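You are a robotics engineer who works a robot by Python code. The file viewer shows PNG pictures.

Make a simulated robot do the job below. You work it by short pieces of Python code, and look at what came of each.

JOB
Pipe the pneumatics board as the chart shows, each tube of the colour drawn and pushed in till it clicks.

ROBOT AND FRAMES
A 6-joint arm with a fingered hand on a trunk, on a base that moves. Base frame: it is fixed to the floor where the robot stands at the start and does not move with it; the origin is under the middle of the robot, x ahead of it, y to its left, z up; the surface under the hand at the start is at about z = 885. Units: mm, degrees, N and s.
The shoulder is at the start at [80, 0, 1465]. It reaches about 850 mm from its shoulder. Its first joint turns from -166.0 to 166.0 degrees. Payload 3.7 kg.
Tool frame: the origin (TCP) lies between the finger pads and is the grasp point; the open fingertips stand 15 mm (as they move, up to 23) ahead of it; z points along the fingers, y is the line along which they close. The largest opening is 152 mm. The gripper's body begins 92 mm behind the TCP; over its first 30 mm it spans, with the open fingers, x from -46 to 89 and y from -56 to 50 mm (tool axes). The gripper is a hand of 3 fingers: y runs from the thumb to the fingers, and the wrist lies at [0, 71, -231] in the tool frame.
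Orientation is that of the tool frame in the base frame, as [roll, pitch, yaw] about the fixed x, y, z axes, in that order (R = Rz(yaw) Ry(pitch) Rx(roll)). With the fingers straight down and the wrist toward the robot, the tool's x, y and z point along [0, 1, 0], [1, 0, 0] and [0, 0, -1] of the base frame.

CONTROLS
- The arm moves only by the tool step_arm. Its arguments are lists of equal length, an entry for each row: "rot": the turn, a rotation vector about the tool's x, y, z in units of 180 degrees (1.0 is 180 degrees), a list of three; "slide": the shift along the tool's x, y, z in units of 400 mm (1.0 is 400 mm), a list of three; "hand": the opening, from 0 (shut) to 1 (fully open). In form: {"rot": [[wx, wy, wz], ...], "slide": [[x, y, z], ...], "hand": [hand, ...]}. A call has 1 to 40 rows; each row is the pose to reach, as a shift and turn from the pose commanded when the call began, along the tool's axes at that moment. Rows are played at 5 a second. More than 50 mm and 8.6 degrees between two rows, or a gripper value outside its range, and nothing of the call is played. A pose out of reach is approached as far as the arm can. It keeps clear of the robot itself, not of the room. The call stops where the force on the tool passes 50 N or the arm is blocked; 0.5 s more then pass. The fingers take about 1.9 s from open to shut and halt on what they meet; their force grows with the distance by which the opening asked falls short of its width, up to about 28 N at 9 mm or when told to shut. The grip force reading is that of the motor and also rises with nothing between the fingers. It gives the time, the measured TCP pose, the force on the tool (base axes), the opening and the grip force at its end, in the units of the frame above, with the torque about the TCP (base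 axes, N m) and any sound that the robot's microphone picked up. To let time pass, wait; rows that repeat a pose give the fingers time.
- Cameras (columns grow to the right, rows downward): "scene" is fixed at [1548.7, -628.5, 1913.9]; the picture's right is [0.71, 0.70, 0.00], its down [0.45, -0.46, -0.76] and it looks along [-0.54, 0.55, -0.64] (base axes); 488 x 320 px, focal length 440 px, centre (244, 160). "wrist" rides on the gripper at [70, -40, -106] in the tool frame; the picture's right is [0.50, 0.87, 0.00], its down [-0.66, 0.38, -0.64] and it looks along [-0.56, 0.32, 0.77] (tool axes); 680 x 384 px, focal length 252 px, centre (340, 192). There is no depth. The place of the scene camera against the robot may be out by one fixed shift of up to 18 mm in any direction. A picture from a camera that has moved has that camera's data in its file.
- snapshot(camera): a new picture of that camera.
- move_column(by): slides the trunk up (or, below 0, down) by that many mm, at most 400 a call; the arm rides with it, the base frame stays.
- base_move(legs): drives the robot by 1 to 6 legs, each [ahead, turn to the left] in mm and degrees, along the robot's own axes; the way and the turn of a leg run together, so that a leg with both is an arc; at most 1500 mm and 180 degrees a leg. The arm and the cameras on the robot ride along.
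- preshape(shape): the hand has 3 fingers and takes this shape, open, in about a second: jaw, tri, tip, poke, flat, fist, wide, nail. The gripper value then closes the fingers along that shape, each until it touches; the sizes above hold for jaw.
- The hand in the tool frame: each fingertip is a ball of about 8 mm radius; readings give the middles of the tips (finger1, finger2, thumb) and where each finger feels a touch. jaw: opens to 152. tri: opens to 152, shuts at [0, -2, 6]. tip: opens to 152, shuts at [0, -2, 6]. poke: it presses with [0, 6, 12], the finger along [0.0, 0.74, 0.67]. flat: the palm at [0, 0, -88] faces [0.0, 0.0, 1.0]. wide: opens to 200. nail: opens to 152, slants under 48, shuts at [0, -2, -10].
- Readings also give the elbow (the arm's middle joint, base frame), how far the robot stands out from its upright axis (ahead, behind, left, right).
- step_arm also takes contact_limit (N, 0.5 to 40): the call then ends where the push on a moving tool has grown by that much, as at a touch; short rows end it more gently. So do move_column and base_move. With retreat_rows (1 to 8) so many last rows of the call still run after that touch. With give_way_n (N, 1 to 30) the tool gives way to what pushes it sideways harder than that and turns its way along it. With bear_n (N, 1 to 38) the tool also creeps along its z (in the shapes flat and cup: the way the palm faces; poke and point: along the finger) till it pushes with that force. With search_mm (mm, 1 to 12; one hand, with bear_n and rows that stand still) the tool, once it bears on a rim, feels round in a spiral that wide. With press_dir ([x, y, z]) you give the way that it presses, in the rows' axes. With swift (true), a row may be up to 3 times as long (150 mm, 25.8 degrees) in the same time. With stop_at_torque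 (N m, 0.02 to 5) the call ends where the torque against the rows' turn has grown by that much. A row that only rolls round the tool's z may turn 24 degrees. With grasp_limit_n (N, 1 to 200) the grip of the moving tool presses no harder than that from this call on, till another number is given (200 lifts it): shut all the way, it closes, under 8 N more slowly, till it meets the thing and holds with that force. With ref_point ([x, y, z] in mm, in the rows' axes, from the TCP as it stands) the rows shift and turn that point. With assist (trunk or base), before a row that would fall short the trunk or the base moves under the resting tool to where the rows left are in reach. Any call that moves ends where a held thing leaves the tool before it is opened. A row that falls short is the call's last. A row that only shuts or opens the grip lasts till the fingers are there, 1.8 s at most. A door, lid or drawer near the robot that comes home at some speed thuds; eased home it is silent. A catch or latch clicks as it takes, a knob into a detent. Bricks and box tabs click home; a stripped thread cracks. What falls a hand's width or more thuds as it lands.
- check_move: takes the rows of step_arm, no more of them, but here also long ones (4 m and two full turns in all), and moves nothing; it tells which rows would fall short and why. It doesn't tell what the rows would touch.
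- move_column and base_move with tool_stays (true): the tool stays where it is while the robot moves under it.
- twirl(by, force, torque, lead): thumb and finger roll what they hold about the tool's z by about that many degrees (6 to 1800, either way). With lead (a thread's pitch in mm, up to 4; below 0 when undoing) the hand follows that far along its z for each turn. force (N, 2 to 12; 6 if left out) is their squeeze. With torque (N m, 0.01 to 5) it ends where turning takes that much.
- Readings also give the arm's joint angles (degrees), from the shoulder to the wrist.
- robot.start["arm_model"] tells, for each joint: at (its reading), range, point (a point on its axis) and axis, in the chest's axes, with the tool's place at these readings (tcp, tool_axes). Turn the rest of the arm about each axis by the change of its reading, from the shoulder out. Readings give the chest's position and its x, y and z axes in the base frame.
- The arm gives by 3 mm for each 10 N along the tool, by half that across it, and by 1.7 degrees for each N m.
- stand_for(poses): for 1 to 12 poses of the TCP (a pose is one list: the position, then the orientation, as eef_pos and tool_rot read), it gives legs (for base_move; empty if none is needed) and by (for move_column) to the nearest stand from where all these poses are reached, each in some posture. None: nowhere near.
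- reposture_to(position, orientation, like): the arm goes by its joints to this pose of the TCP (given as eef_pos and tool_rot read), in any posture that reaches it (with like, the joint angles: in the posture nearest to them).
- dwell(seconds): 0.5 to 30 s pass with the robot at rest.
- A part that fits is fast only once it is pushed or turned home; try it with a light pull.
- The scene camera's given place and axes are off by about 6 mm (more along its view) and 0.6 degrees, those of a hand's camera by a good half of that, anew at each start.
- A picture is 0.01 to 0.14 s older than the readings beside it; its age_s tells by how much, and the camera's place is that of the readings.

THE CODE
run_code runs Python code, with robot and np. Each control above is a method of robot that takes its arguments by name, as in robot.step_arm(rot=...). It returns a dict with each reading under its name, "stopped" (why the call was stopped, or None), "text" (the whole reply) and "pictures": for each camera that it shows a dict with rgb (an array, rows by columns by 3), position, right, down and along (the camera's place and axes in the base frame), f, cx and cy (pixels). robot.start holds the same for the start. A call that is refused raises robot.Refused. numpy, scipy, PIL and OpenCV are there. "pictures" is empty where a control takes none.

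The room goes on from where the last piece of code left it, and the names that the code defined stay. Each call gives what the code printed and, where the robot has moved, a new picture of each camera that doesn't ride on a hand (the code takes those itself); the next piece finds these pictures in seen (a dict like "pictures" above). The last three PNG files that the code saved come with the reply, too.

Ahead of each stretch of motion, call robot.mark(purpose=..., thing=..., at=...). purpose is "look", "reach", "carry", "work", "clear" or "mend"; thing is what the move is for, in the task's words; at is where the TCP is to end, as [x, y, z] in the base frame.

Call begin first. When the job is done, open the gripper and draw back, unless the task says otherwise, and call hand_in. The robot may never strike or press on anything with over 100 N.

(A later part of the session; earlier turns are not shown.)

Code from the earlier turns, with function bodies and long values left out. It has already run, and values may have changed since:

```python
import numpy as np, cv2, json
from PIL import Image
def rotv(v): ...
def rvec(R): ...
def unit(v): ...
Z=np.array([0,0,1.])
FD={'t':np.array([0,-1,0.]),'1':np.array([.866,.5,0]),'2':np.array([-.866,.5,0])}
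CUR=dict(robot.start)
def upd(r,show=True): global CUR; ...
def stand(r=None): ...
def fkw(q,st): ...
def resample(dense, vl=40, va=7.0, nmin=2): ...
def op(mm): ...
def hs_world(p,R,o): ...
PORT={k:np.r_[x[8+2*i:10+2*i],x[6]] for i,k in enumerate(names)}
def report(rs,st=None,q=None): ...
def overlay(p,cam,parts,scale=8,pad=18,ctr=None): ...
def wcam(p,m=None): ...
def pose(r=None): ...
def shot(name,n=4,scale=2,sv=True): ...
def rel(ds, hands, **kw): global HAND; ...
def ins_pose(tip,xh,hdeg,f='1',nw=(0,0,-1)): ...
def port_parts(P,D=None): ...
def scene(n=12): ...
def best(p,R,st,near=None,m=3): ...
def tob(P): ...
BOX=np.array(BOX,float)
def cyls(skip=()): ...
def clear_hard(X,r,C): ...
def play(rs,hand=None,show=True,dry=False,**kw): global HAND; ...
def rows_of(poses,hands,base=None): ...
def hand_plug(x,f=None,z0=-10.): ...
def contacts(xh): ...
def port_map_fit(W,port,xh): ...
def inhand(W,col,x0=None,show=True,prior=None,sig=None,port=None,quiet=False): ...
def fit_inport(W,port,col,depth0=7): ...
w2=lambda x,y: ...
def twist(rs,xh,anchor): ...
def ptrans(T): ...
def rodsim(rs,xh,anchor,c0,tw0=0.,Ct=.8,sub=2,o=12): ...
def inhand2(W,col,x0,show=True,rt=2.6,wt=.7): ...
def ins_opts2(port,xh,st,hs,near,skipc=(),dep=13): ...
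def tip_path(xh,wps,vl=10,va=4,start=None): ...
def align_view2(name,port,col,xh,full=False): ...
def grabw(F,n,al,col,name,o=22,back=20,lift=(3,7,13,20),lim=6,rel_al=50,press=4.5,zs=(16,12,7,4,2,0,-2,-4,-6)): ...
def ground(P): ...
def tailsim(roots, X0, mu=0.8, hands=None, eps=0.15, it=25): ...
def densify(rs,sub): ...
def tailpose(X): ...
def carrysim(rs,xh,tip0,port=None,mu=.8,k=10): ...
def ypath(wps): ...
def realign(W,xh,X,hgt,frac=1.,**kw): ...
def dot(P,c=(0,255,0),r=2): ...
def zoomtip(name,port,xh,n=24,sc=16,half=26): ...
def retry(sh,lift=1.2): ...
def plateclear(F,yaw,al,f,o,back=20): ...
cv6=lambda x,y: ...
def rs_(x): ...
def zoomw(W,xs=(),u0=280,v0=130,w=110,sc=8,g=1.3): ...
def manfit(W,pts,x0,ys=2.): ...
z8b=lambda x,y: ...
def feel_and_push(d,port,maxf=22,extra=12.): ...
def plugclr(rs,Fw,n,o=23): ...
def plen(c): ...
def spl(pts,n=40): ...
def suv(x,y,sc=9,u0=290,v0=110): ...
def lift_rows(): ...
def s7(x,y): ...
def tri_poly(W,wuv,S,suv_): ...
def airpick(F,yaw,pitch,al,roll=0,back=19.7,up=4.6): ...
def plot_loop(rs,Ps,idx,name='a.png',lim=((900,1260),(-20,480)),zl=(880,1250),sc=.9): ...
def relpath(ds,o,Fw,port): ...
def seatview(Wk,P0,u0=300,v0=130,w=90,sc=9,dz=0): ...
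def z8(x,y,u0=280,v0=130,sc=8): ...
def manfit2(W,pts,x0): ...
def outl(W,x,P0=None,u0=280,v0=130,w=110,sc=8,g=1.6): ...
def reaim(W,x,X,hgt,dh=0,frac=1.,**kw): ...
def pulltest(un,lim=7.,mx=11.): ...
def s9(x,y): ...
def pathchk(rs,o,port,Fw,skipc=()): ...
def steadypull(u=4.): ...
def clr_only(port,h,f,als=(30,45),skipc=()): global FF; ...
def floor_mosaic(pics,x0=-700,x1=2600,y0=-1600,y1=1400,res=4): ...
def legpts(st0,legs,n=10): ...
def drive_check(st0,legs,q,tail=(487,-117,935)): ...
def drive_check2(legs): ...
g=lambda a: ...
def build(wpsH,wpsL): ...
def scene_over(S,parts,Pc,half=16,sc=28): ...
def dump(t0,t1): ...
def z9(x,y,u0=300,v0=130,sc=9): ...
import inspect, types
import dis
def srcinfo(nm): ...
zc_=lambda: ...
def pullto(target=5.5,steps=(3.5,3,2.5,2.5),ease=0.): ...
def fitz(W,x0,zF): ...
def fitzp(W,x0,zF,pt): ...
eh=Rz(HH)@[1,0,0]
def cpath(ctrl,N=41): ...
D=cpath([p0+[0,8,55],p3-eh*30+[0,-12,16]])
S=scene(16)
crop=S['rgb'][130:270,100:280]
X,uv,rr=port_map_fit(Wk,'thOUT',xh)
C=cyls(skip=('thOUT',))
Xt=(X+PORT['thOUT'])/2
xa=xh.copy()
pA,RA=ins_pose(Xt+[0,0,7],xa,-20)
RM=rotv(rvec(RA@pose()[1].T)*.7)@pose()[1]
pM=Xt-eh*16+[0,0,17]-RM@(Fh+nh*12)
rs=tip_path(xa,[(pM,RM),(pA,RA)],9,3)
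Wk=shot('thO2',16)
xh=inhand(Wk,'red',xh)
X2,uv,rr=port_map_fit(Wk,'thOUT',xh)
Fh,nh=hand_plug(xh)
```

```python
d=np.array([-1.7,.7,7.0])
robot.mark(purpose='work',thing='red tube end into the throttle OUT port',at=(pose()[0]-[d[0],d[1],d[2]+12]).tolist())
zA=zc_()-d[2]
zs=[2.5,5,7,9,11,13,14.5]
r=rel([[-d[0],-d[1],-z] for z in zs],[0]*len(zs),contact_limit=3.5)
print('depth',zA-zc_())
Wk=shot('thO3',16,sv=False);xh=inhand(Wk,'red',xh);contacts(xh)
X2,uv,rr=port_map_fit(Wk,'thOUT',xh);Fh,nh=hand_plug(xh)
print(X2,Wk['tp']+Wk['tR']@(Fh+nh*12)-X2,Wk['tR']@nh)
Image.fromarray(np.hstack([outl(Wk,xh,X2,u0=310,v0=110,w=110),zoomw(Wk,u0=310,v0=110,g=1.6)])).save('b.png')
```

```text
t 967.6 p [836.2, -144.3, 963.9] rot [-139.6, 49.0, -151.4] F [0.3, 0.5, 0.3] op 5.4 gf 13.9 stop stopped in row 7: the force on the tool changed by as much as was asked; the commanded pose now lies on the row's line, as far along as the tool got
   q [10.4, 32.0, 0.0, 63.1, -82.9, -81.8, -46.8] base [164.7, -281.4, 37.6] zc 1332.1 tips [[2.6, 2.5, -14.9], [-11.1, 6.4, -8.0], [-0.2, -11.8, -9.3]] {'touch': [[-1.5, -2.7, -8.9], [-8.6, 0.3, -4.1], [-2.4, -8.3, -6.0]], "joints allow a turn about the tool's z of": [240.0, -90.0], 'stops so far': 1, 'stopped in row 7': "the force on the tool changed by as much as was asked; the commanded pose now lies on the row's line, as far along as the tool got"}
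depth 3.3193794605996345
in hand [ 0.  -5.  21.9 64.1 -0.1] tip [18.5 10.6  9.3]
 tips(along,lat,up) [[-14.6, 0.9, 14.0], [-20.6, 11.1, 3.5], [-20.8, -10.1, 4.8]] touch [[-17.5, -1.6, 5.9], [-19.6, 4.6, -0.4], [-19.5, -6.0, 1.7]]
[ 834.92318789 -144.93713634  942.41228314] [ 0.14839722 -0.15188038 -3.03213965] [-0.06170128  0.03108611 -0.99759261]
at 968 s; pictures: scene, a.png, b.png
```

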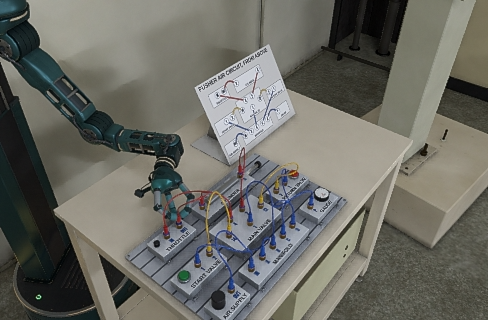

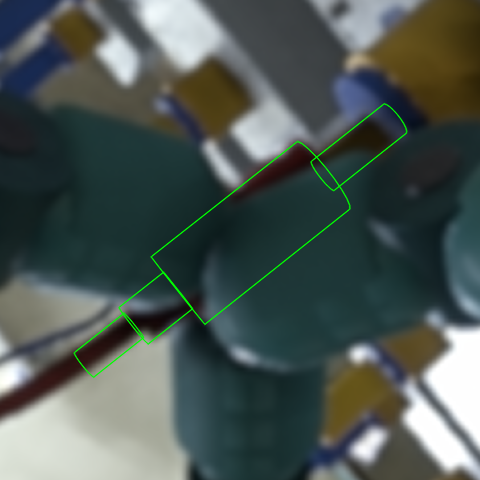

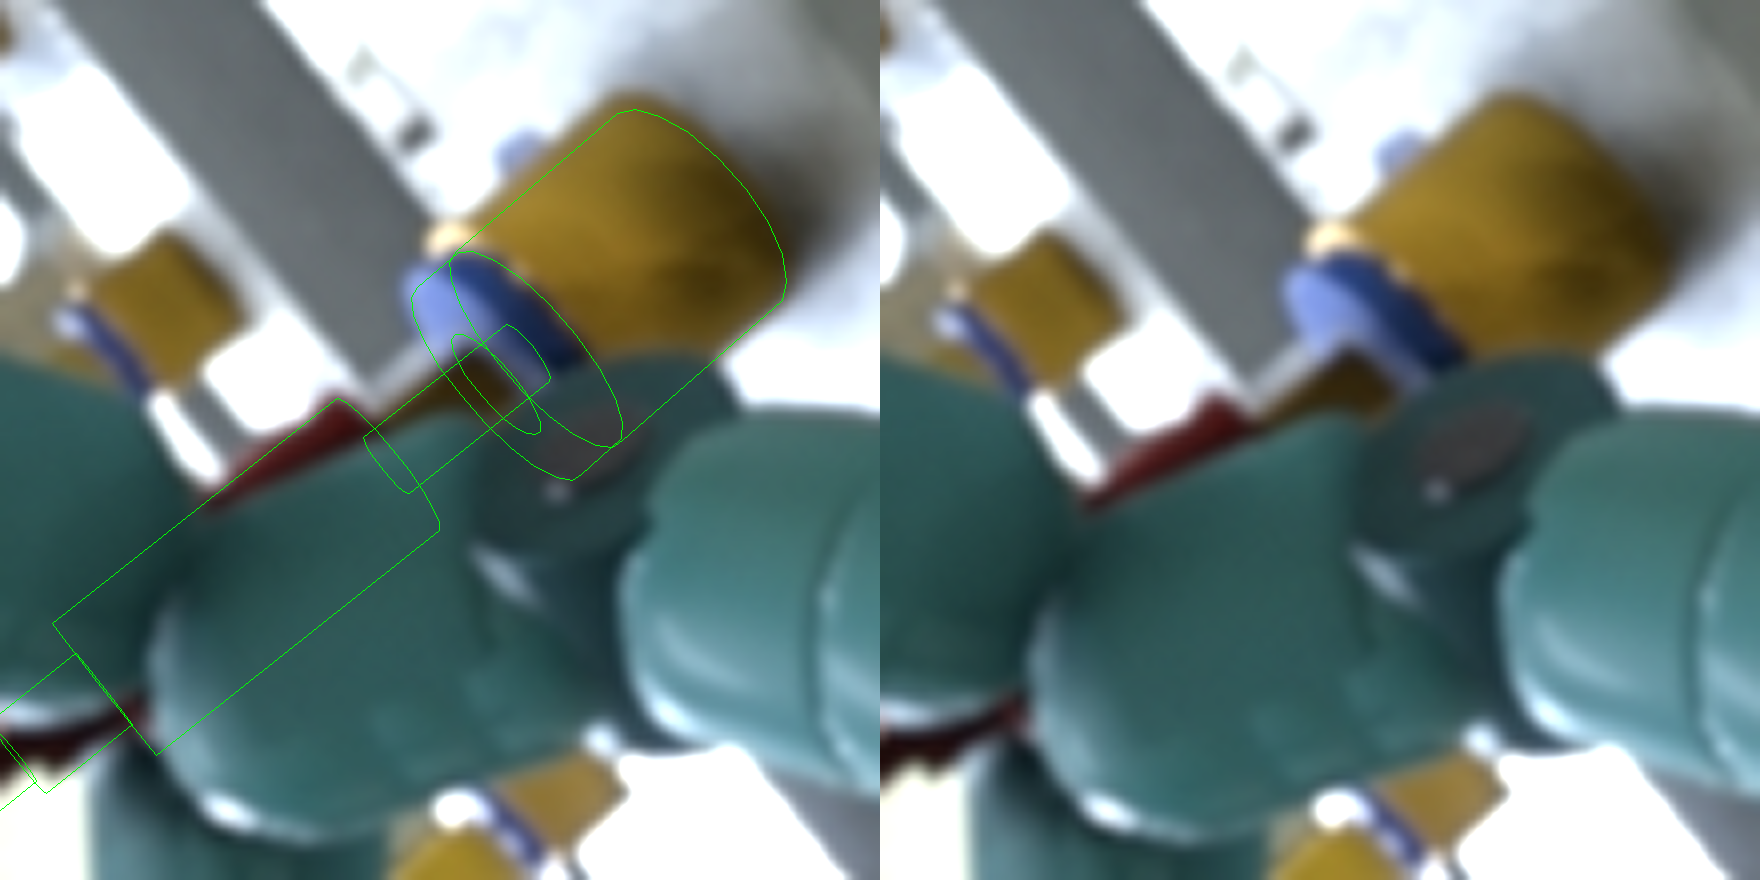

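```python
zs=[2,4,6,8,9.5]
r=rel([[-.08*z,.03*z,-z] for z in zs],[0]*len(zs),contact_limit=7)
print('depth',zA-zc_(),r['moment'])
Wk=shot('thO4',16,sv=False);xh=inhand(Wk,'red',xh);contacts(xh)
X2,uv,rr=port_map_fit(Wk,'thOUT',xh);Fh,nh=hand_plug(xh)
print(X2,Wk['tp']+Wk['tR']@(Fh+nh*12)-X2,Wk['tR']@nh)
Image.fromarray(np.hstack([outl(Wk,xh,X2,u0=310,v0=110,w=110),zoomw(Wk,u0=310,v0=110,g=1.6)])).save('b.png')
```

```text
t 969.3 p [836.6, -145.4, 961.4] rot [-139.4, 49.4, -151.2] F [-1.6, 0.2, 2.0] op 5.0 gf 14.0 stop stopped in row 5: the force on the tool changed by as much as was asked; the commanded pose now lies on the row's line, as far along as the tool got
   q [10.4, 32.1, 0.0, 62.0, -83.3, -81.7, -45.3] base [164.7, -281.4, 37.6] zc 1330.4 tips [[2.6, 2.5, -14.9], [-10.8, 6.7, -8.0], [-0.2, -11.8, -9.3]] {'touch': [[-0.9, -2.7, -8.6], [-9.4, 0.2, -4.1], [-3.1, -7.7, -5.9]], "joints allow a turn about the tool's z of": [240.0, -90.0], 'stops so far': 1, 'stopped in row 5': "the force on the tool changed by as much as was asked; the commanded pose now lies on the row's line, as far along as the tool got"}
depth 5.492596423818213 [0.01, 0.03, -0.02]
in hand [ 0.  -5.6 21.6 64.4 -0.2] tip [18.1 10.4  9.5]
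 tips(along,lat,up) [[-14.2, 0.8, 14.5], [-19.8, 11.2, 4.2], [-20.4, -10.2, 5.3]] touch [[-16.6, -1.9, 6.4], [-20.0, 4.8, -0.2], [-19.4, -5.1, 2.1]]
[ 834.2619642  -143.74812684  943.04498466] [-0.39088902  0.08448327 -5.21973807] [-0.05861498  0.03210239 -0.99774643]
at 969 s; pictures: scene, a.png, b.png
```

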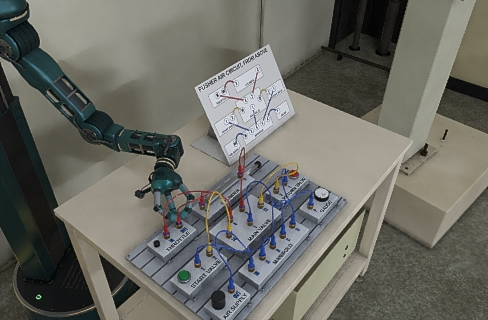

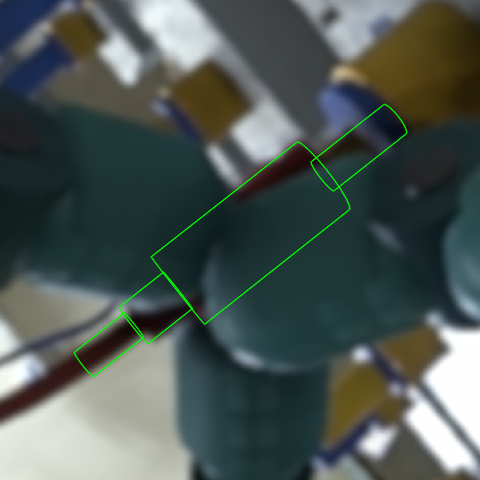

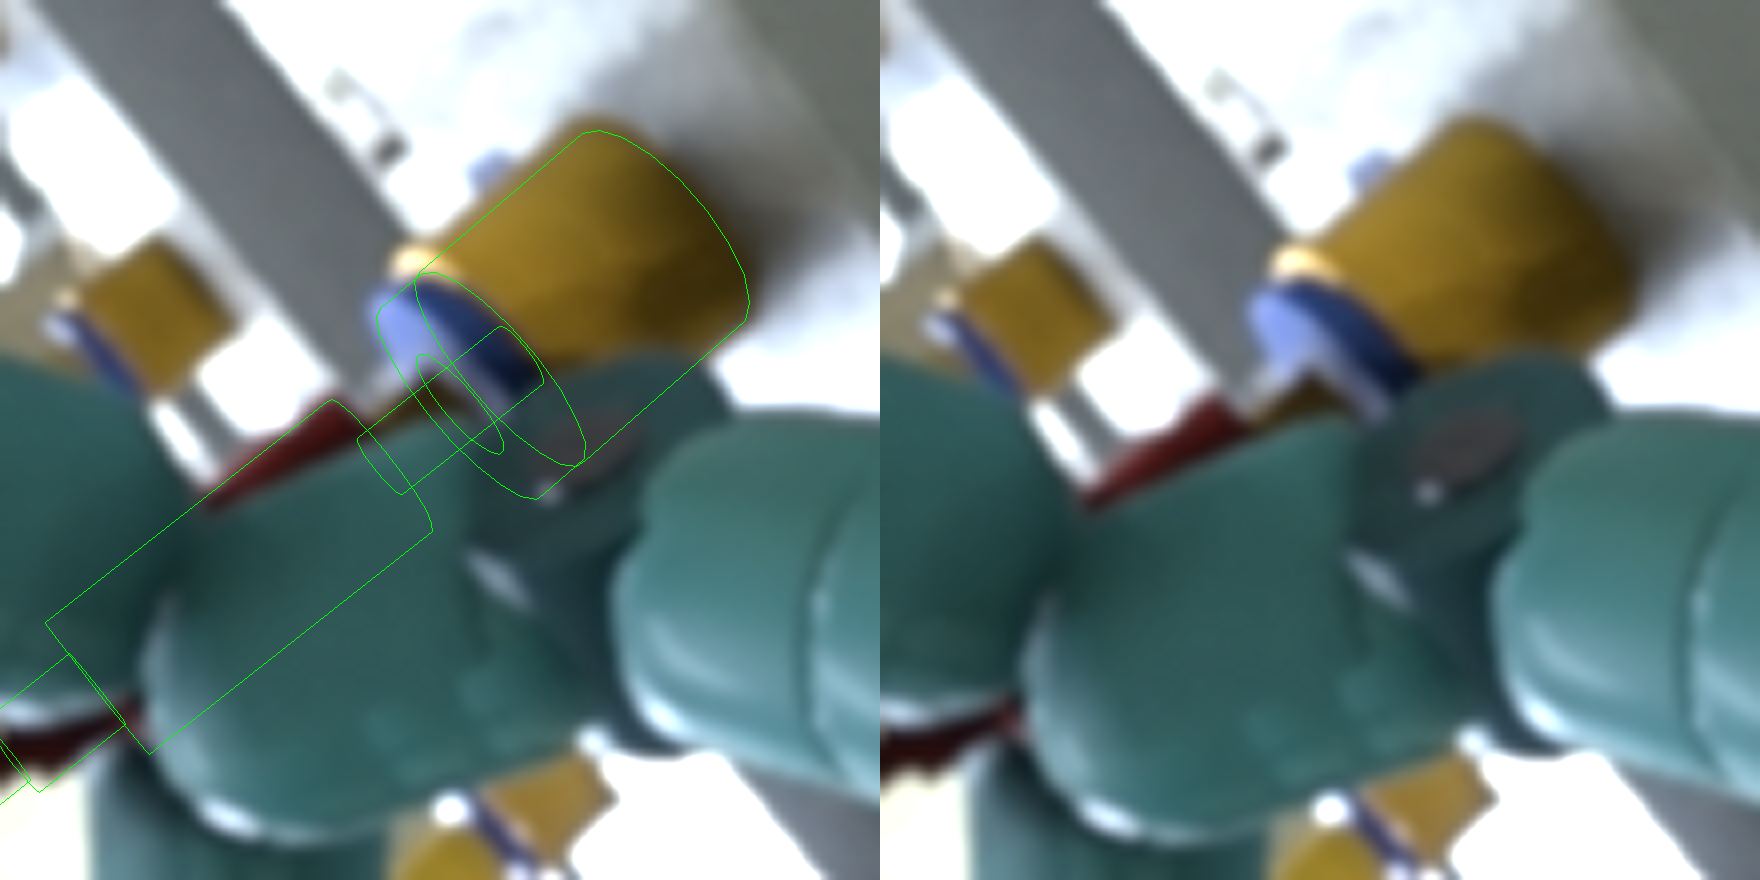

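```python
S=scene(24);crop=S['rgb'][150:260,130:260]
Image.fromarray(np.clip(cv2.resize(crop.astype(np.float32),None,fx=10,fy=10,interpolation=cv2.INTER_CUBIC)*1.3,0,255).astype(np.uint8)).save('a.png')
im=Wk['rgb'].astype(np.float32);Image.fromarray(np.clip(cv2.resize((im/255)**.75*255,None,fx=2,fy=2,interpolation=cv2.INTER_CUBIC),0,255).astype(np.uint8)).save('b.png')
```

```text
at 969 s; pictures: a.png, b.png
```

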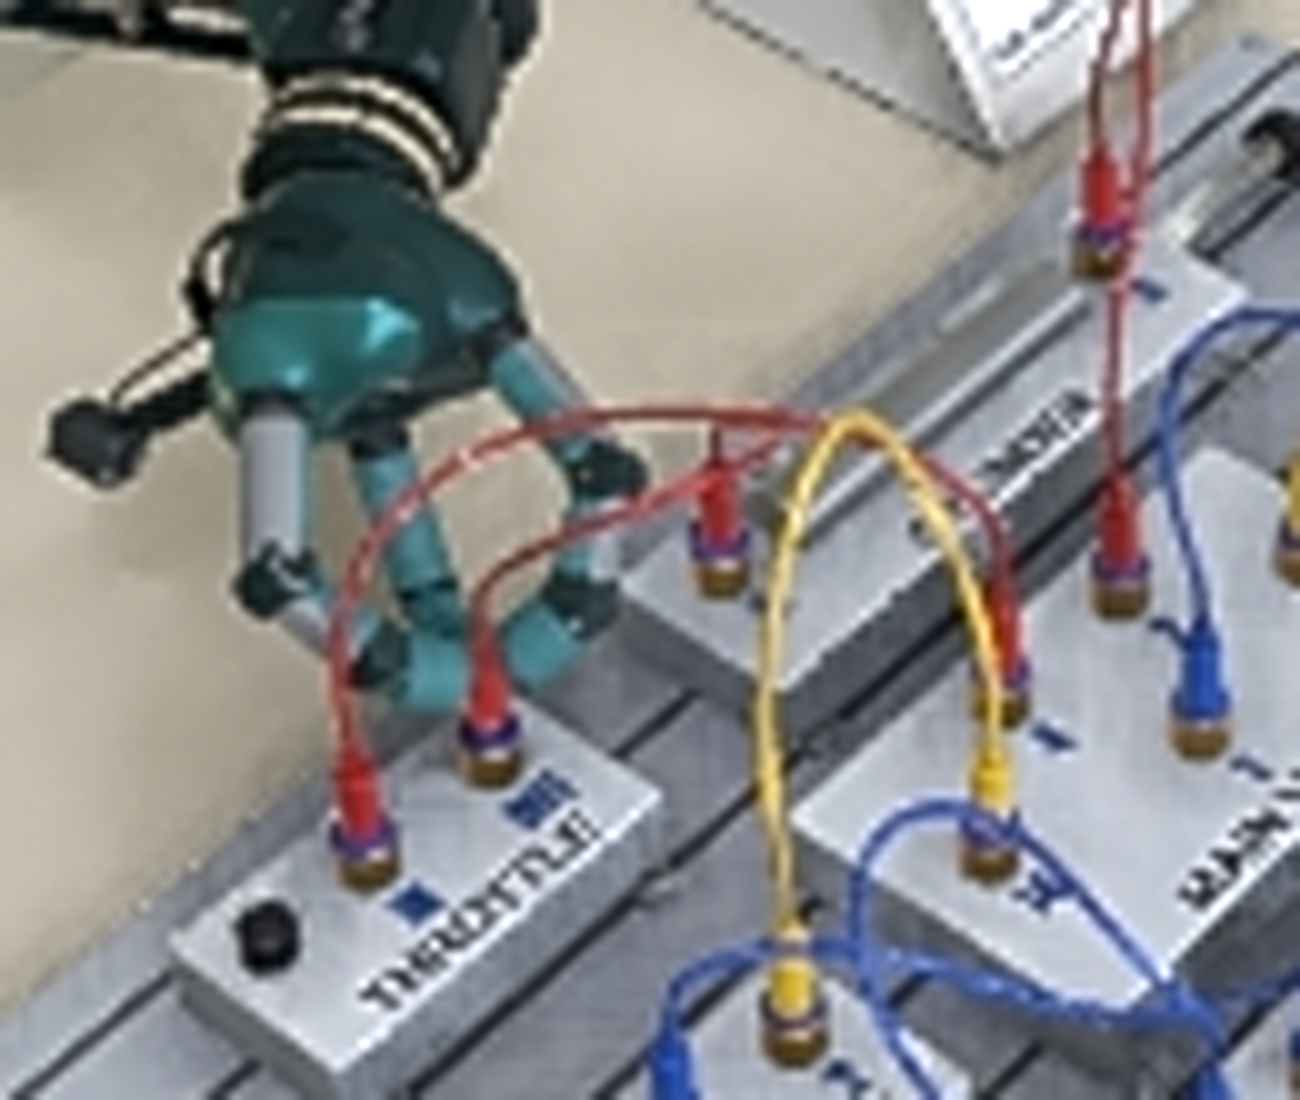

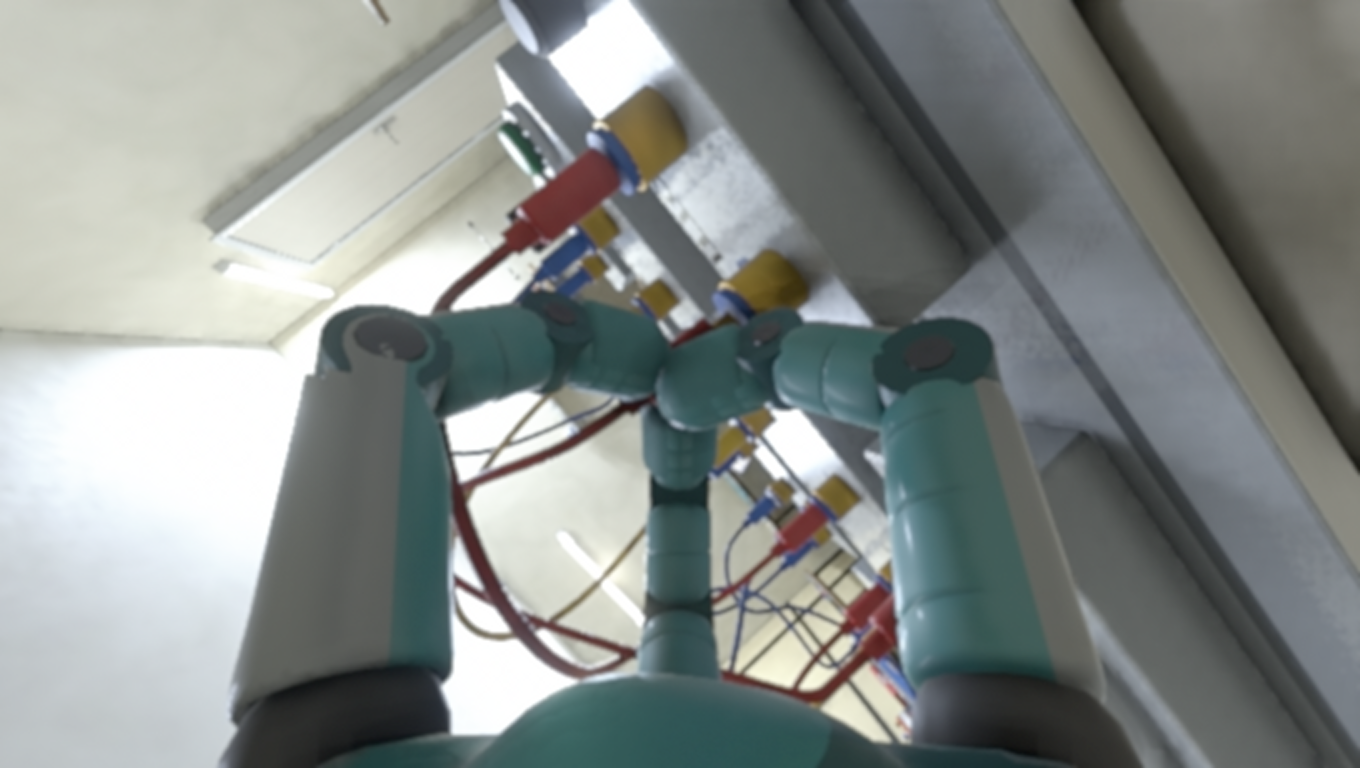

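```python
Xs=np.array([834.3,-144.6,942.5]);Xs=(Xs+X2)/2;Fw=Xs+[0,0,6.6];print(Xs)
p0,R0=Wk['tp'],Wk['tR']
xg=np.array([0,-1.0,20.8,32,0.]);pG,RG=ins_pose(Xs-[0,0,5.4],xg,-22)
Tm=-7*FD['1']-10*Z
g0=p0+R0@Tm;g1=pG+RG@Tm;print(g0,g1)
wv=rvec(RG@R0.T);rs=[];oo=[]
for s,o_ in zip((0,0,.05,.15,.3,.47,.65,.83,1,1),(12,17,20,22,22,22,22,22,22,22)):
    R_=rotv(wv*s)@R0;rs.append((g0+(g1-g0)*s+[0,0,1.0*(1-s)]-R_@Tm,R_));oo.append(o_)
C=cyls()
C=cyls(skip=('thOUT',));Cp=np.array([[*tob(Xs),8.5,942.5]])
for (pp,RR),o_ in zip(rs,oo):
    X_,r_=hs_world(pp,RR,o_);c=clear_hard(X_,r_,C);c2=clear_hard(X_,r_,Cp)
    print(o_,int(c.min()),int(c.argmin()),'port',round(c2[9:11].min(),1),'plug',plugclr([(pp,RR)],Fw,-Z,o_))
report(rs)
```

```text
[ 834.2809821  -144.17406342  942.77249233]
[ 830.61959834 -142.87754582  971.69481674] [ 833.35381291 -143.79946276  970.17230947]
12 5 11 port 5.7 plug [np.float64(-0.3)]
17 3 11 port 4.4 plug [np.float64(1.6)]
20 3 11 port 4.3 plug [np.float64(2.7)]
22 4 11 port 4.9 plug [np.float64(3.5)]
22 7 11 port 6.3 plug [np.float64(3.4)]
22 11 11 port 7.9 plug [np.float64(3.4)]
22 12 2 port 9.5 plug [np.float64(3.4)]
22 10 2 port 11.1 plug [np.float64(3.4)]
22 8 2 port 12.6 plug [np.float64(3.4)]
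22 8 2 port 12.6 plug [np.float64(3.4)]
Traceback (most recent call last):
  File "code18", line 18, in report
    Q,E=track(rs,st,q);st=st or stand()
        ~~~~~^^^^^^^^^
  File "code18", line 15, in track
    q,e=ik(p,R,st,q);Q.append(q.copy());E.append(e)
        ~~^^^^^^^^^^
  File "code4", line 36, in ik
    B=Rz(st[2]); return ik_local(B.T@(np.array(p)-[st[0],st[1],st[3]]),B.T@R,q)
                        ~~~~~~~~^^^^^^^^^^^^^^^^^^^^^^^^^^^^^^^^^^^^^^^^^^^^^^^
  File "code4", line 32, in ik_local
    q[JJ]+=np.degrees(dq); q=np.clip(q,RG[:,0],RG[:,1])
                             ~~~~~~~^^^^^^^^^^^^^^^^^^^
ValueError: operands could not be broadcast together with shapes (7,) (3,) (3,)
at 969 s; pictures: none, as the robot has not moved
```

```python
Rgrip=RG.copy()
am=robot.start['arm_model'];print(type(am),am.keys() if isinstance(am,dict) else '')
js=am['joints'] if 'joints' in am else am
RG=np.array([j['range'] for j in js],float);print(RG.tolist())
mine={'C','D','E','S','X','KR','Tm','g0','g1','wv','e','d','n','x','y','A','B','F','W','Pt','HH','o','k','c','q','t_','names','tip','rear','left','sim','idx','c0','pA','RA','pM','RM','Cp','Xs','Xt','Xq','pG','oo','bk','dd','upv','ims','im','crop','eh','am','js','Rot','Rm','nd','xg','xa','xb','xd','xe','T0','Pw','pc','Rc','ph','Rh','st','zs','zA','out','ds','cam'}
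def gl(code):
    s={i.argval for i in dis.get_instructions(code) if i.opname=='LOAD_GLOBAL'}
    for c_ in code.co_consts:
        if isinstance(c_,types.CodeType): s|=gl(c_)
    return s
for nm,fn in list(globals().items()):
    if isinstance(fn,types.FunctionType) and fn.__globals__ is globals():
        u_=gl(fn.__code__)&mine
        if u_: print(nm,u_)
print(fkw(np.array(CUR['joint angles']),stand())[0],CUR['eef_pos']);report(rs)
```

```text
<class 'dict'> dict_keys(['at', 'range', 'point', 'axis', 'slides', 'tcp', 'tool_axes'])
Traceback (most recent call last):
  File "code565", line 4, in <module>
    RG=np.array([j['range'] for j in js],float);print(RG.tolist())
                 ~^^^^^^^^^
TypeError: string indices must be integers, not 'str'
at 969 s; pictures: none, as the robot has not moved
```

```python
RG=np.array(am['range'],float);print(RG.tolist())
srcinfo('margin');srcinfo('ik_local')
mine={'C','D','E','S','X','KR','Tm','g0','g1','wv','e','d','n','x','y','A','B','F','W','Pt','HH','o','k','c','q','t_','names','tip','rear','left','sim','idx','c0','pA','RA','pM','RM','Cp','Xs','Xt','Xq','pG','oo','bk','dd','upv','ims','im','crop','eh','am','js','Rot','Rm','nd','xg','xa','xb','xd','xe','T0','Pw','pc','Rc','ph','Rh','st','zs','zA','out','ds','cam'}
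def gl(code):
    s={i.argval for i in dis.get_instructions(code) if i.opname=='LOAD_GLOBAL'}
    for c_ in code.co_consts:
        if isinstance(c_,types.CodeType): s|=gl(c_)
    return s
for nm,fn in list(globals().items()):
    if isinstance(fn,types.FunctionType) and fn.__globals__ is globals():
        u_=gl(fn.__code__)&mine
        if u_: print(nm,u_)
print(fkw(np.array(CUR['joint angles']),stand())[0],CUR['eef_pos']);report(rs)
```

```text
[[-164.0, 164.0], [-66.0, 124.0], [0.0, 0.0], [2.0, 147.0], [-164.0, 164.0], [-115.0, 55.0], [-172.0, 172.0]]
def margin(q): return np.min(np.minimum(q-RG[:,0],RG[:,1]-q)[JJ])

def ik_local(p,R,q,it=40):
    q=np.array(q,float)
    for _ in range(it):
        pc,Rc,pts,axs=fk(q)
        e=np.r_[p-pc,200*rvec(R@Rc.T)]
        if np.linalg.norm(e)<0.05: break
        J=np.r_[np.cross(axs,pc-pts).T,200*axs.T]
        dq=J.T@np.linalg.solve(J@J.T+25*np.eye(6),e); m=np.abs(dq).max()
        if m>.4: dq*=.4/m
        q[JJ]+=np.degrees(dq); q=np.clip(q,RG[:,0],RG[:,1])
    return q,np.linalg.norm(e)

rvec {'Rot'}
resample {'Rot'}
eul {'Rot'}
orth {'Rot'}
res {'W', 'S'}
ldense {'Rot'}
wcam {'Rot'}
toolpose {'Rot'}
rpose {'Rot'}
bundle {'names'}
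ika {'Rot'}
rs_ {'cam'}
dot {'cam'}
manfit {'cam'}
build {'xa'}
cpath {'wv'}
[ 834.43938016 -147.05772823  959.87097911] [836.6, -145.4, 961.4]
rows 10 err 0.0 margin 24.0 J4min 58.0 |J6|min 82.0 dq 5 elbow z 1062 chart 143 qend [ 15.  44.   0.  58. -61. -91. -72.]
at 969 s; pictures: none, as the robot has not moved
```

```python
robot.mark(purpose='reach',thing='firm grip on the red tube end standing in the throttle OUT port',at=pG.tolist())
rs2=[(pp+[0,0,z_],RR) for (pp,RR),z_ in zip(rs,(0,1,1.5,1.5,1.2,1,.7,.5,.5,.5))]
r=upd(robot.step_arm(**rows_of(rs2,[op(o_) for o_ in oo],(p0,R0)),contact_limit=7));HAND=op(22)
W=shot('thO5',16)
Xp,Fw,n=fit_inport(W,'thOUT','red',5.5)
l_=W['tR']@np.cross(Z,FD['1']);u_=unit(np.cross(l_,n));u_*=np.sign(u_@(W['tR']@FD['1']))
print('tips(along,lat,up)',((np.array([W['tp']+W['tR']@t for t in np.array(CUR['fingertips'])])-Fw)@np.c_[n,l_,u_]).round(1).tolist())
```

```text
t 972.1 p [833.2, -144.4, 959.3] rot [-162.5, 26.9, -168.1] F [-0.3, -0.4, 0.1] op 21.0 gf 0.2 stop None
   q [15.0, 44.2, 0.0, 58.9, -61.0, -91.5, -73.0] base [164.7, -281.4, 37.6] zc 1331.3 tips [[15.7, 8.6, -9.8], [-16.6, 10.8, -9.6], [-0.3, -19.2, -10.2]] {"joints allow a turn about the tool's z of": [260.0, -80.0], 'stops so far': 1}
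 port [ 834.5 -145.4  941.7] depth 5.1 n [-0.013  0.037 -0.999]
tips(along,lat,up) [[-6.8, -0.9, 22.1], [-20.7, 17.1, -0.5], [-22.9, -17.0, -0.9]]
at 972 s; pictures: scene, thO5.png, a.png
```

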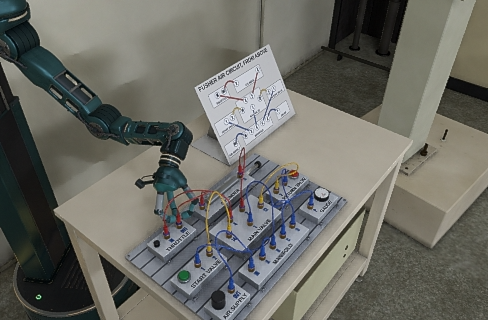

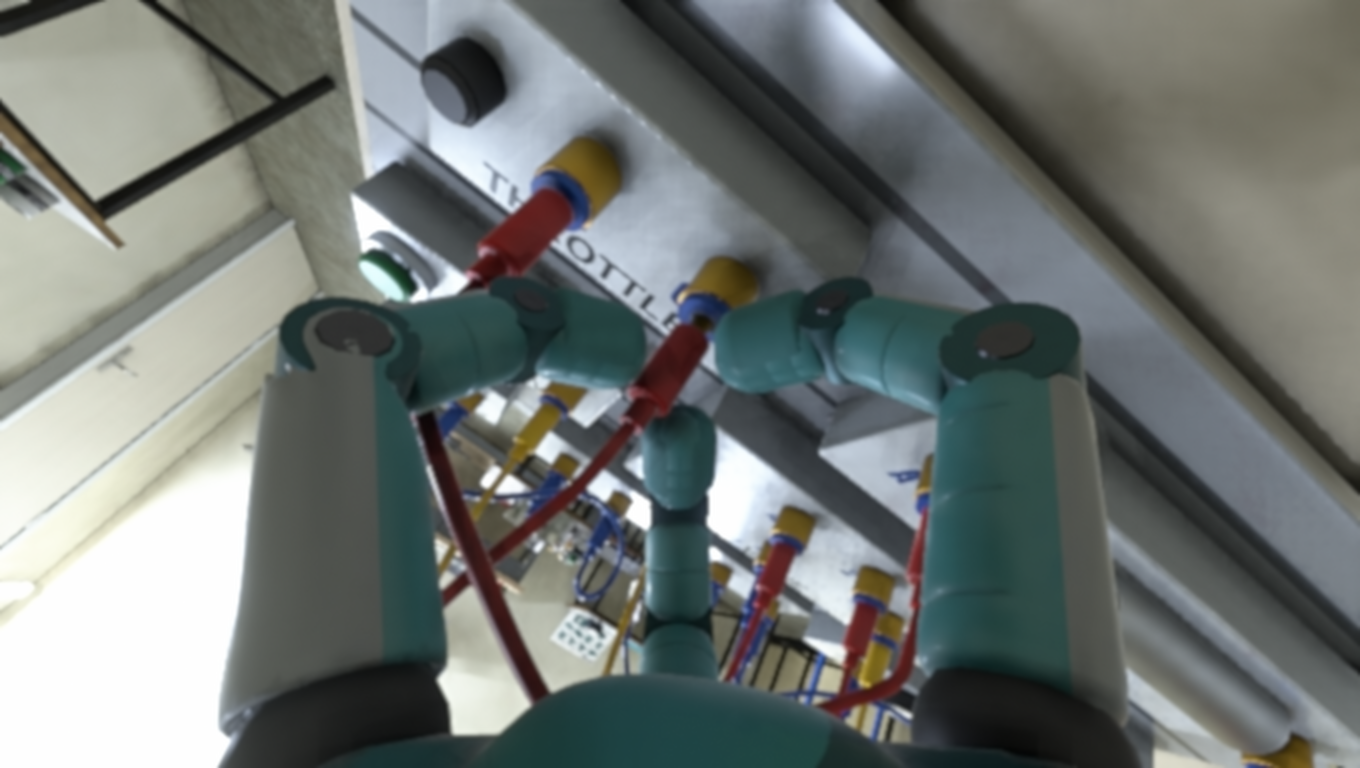

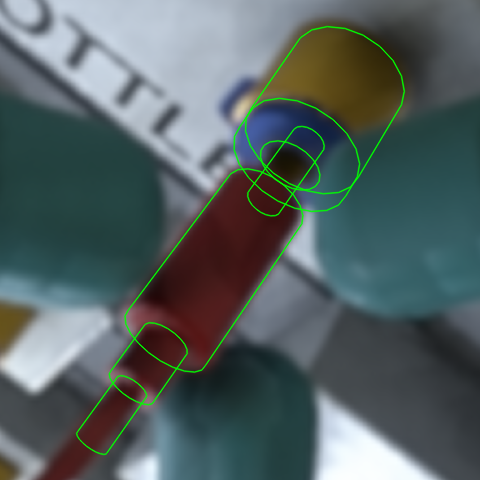

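```python
r=rel([[0,0,-.3]]*4,[0]*4,grasp_limit_n=22)
print(r.get('mean force'),r['moment'])
W=shot('thO6',12,sv=False);xh=inhand(W,'red',xg);contacts(xh)
Xq,uv,rr=port_map_fit(W,'thOUT',xh);Fh,nh=hand_plug(xh);print(W['tp']+W['tR']@(Fh+nh*12)-Xq,W['tR']@nh)
Image.fromarray(np.hstack([seatview(W,Xq,dz=6.5),zoomw(W,u0=300,w=90,sc=9)])).save('b.png')
```

```text
t 973.8 p [833.7, -143.6, 958.2] rot [-162.5, 26.9, -168.1] F [-2.0, 0.6, -0.3] op 10.6 gf 9.2 stop None
   q [15.0, 44.3, 0.0, 58.5, -60.9, -91.3, -72.7] base [164.7, -281.4, 37.6] zc 1330.6 tips [[7.3, 3.8, -10.6], [-12.3, 7.4, -10.7], [0.0, -14.9, -10.1]] {'mean force': [-2.1, -0.3, 0.07], 'touch': [[2.0, 1.6, -4.3], [-10.4, -0.3, -6.0], [-3.8, -8.8, -8.9]], "joints allow a turn about the tool's z of": [260.0, -80.0], 'stops so far': 1}
[-2.1, -0.3, 0.07] [0.05, -0.01, -0.02]
in hand [-0.3 -2.6 20.  35.3 -0.2] tip [ 8.3  4.4 17.6]
 tips(along,lat,up) [[-11.7, -0.1, 15.3], [-20.6, 12.8, 3.0], [-20.3, -12.7, 2.3]] touch [[-9.8, 0.7, 7.0], [-18.0, 5.2, -1.5], [-19.5, -5.5, 1.4]]
[-0.09359913 -0.18068775 -4.75136027] [-0.05979224  0.01523093 -0.99808727]
at 974 s; pictures: scene, a.png, b.png
```

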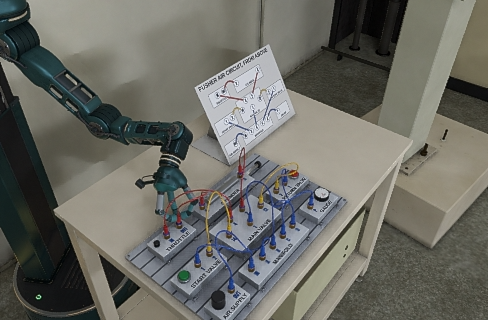

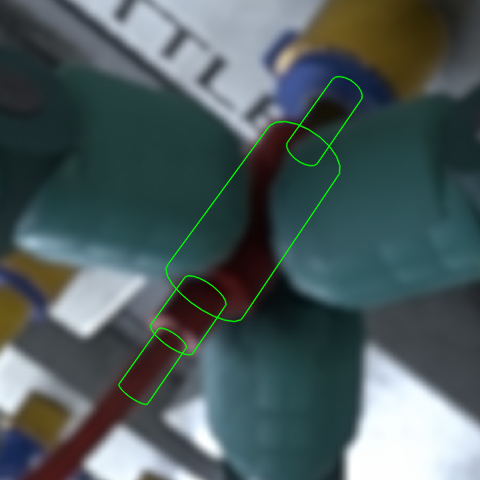

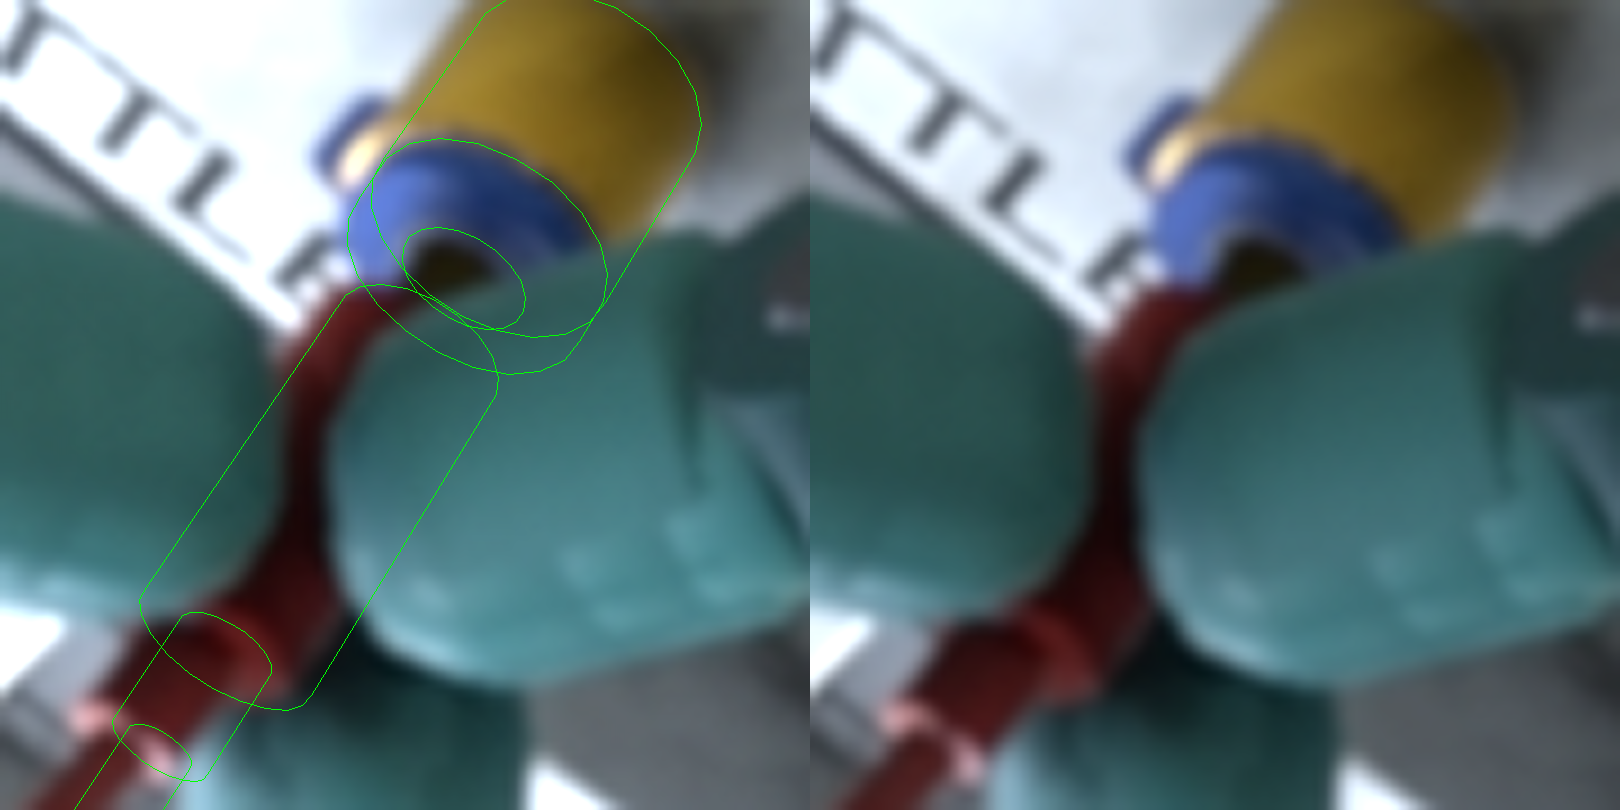

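```python
robot.mark(purpose='work',thing='red tube end into the throttle OUT port',at=[833,-144,949])
zA=pose()[0][2]
ds=[[-1,.1,0],[-1.6,.2,0],[-1.6,.2,-.5]]+[[-1.6-2.8*z/21,.2-.3*z/21,-z] for z in np.arange(2.1,21.1,2.1)];ds+=[ds[-1]]*2
r=rel(ds,[0]*len(ds),contact_limit=24)
print(r.get('heard'),r['moment'],r.get('mean force'),zA-pose()[0][2])
W=shot('thO7',12,sv=False);xh=inhand(W,'red',xh,show=False);contacts(xh)
Xq,uv,rr=port_map_fit(W,'thOUT',xh);Fh,nh=hand_plug(xh);print(W['tp']+W['tR']@(Fh+nh*12)-Xq,W['tR']@nh)
Image.fromarray(np.hstack([seatview(W,Xq,dz=0),zoomw(W,u0=300,w=90,sc=9)])).save('b.png')
```

```text
t 977.2 p [827.4, -142.6, 946.4] rot [-162.1, 27.8, -167.9] F [-4.8, 1.5, 14.5] op 3.9 gf 21.8 stop None
   q [14.6, 43.1, 0.0, 57.6, -61.5, -90.4, -70.3] base [164.7, -281.4, 37.6] zc 1331.2 tips [[-5.5, -4.2, -21.9], [-12.8, 8.2, -9.3], [0.5, -13.3, -9.3]] {'mean force': [-4.96, 2.34, 14.44], 'touch': [[-12.5, -7.3, -15.2], [-11.8, 1.1, -1.2], [-5.0, -9.9, -0.7]], "joints allow a turn about the tool's z of": [260.0, -90.0], 'stops so far': 1}
None [-0.14, -0.27, -0.01] [-4.96, 2.34, 14.44] 11.084649057629235
in hand [ 0.5 -4.2 20.  20.1 -0. ] tip [-0.1  0.5 21.5]
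 tips(along,lat,up) [[-31.1, -1.4, 8.4], [-19.3, 13.0, 3.9], [-19.1, -12.3, 4.6]] touch [[-27.5, -0.6, -1.1], [-12.7, 6.3, -1.4], [-12.1, -6.6, -1.2]]
[  4.83627262  -1.98540081 -13.9780914 ] [ 0.20007424 -0.08710937 -0.97589807]
at 977 s; pictures: scene, b.png
```

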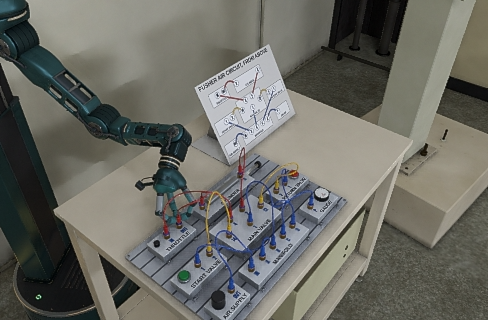

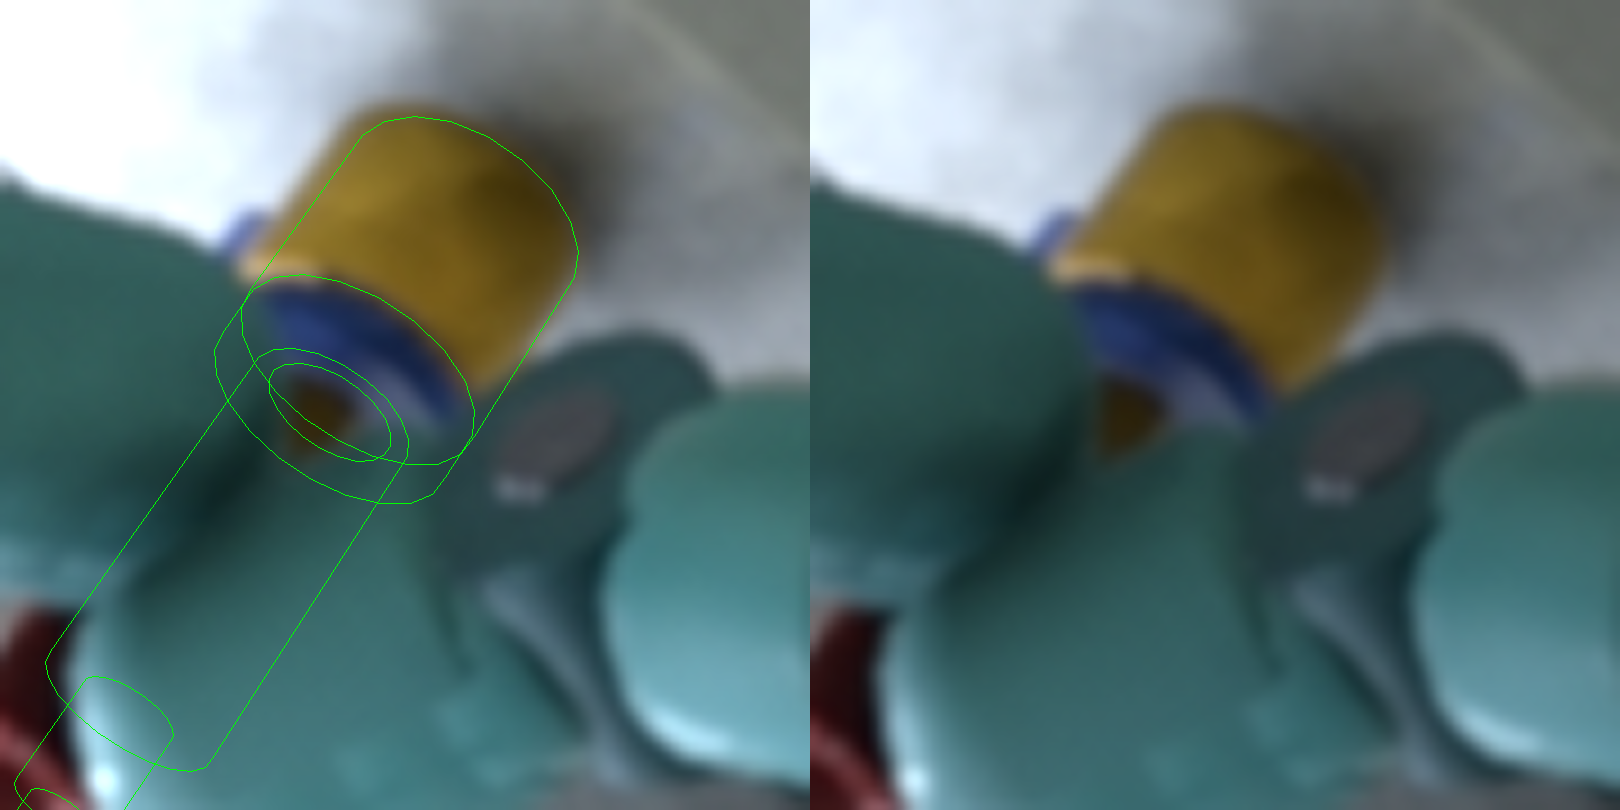

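```python
S=scene(24);crop=S['rgb'][185:245,150:220]
Image.fromarray(np.clip(cv2.resize(crop.astype(np.float32),None,fx=14,fy=14,interpolation=cv2.INTER_CUBIC)*1.3,0,255).astype(np.uint8)).save('a.png')
Image.fromarray(zoomw(W,u0=240,v0=110,w=180,sc=5,g=1.8)).save('b.png')
print([ (W['tp']+W['tR']@t-Xq).round(1).tolist() for t in np.array(CUR['touch'])],[ (W['tp']+W['tR']@t-Xq).round(1).tolist() for t in np.array(CUR['fingertips'])])
```

```text
[[-2.3, 0.5, 24.8], [3.6, 5.5, 10.4], [-1.4, -6.4, 9.8]] [[-11.9, 3.6, 26.3], [-0.0, 14.2, 15.7], [-10.3, -8.9, 15.4]]
at 977 s; pictures: a.png, b.png
```

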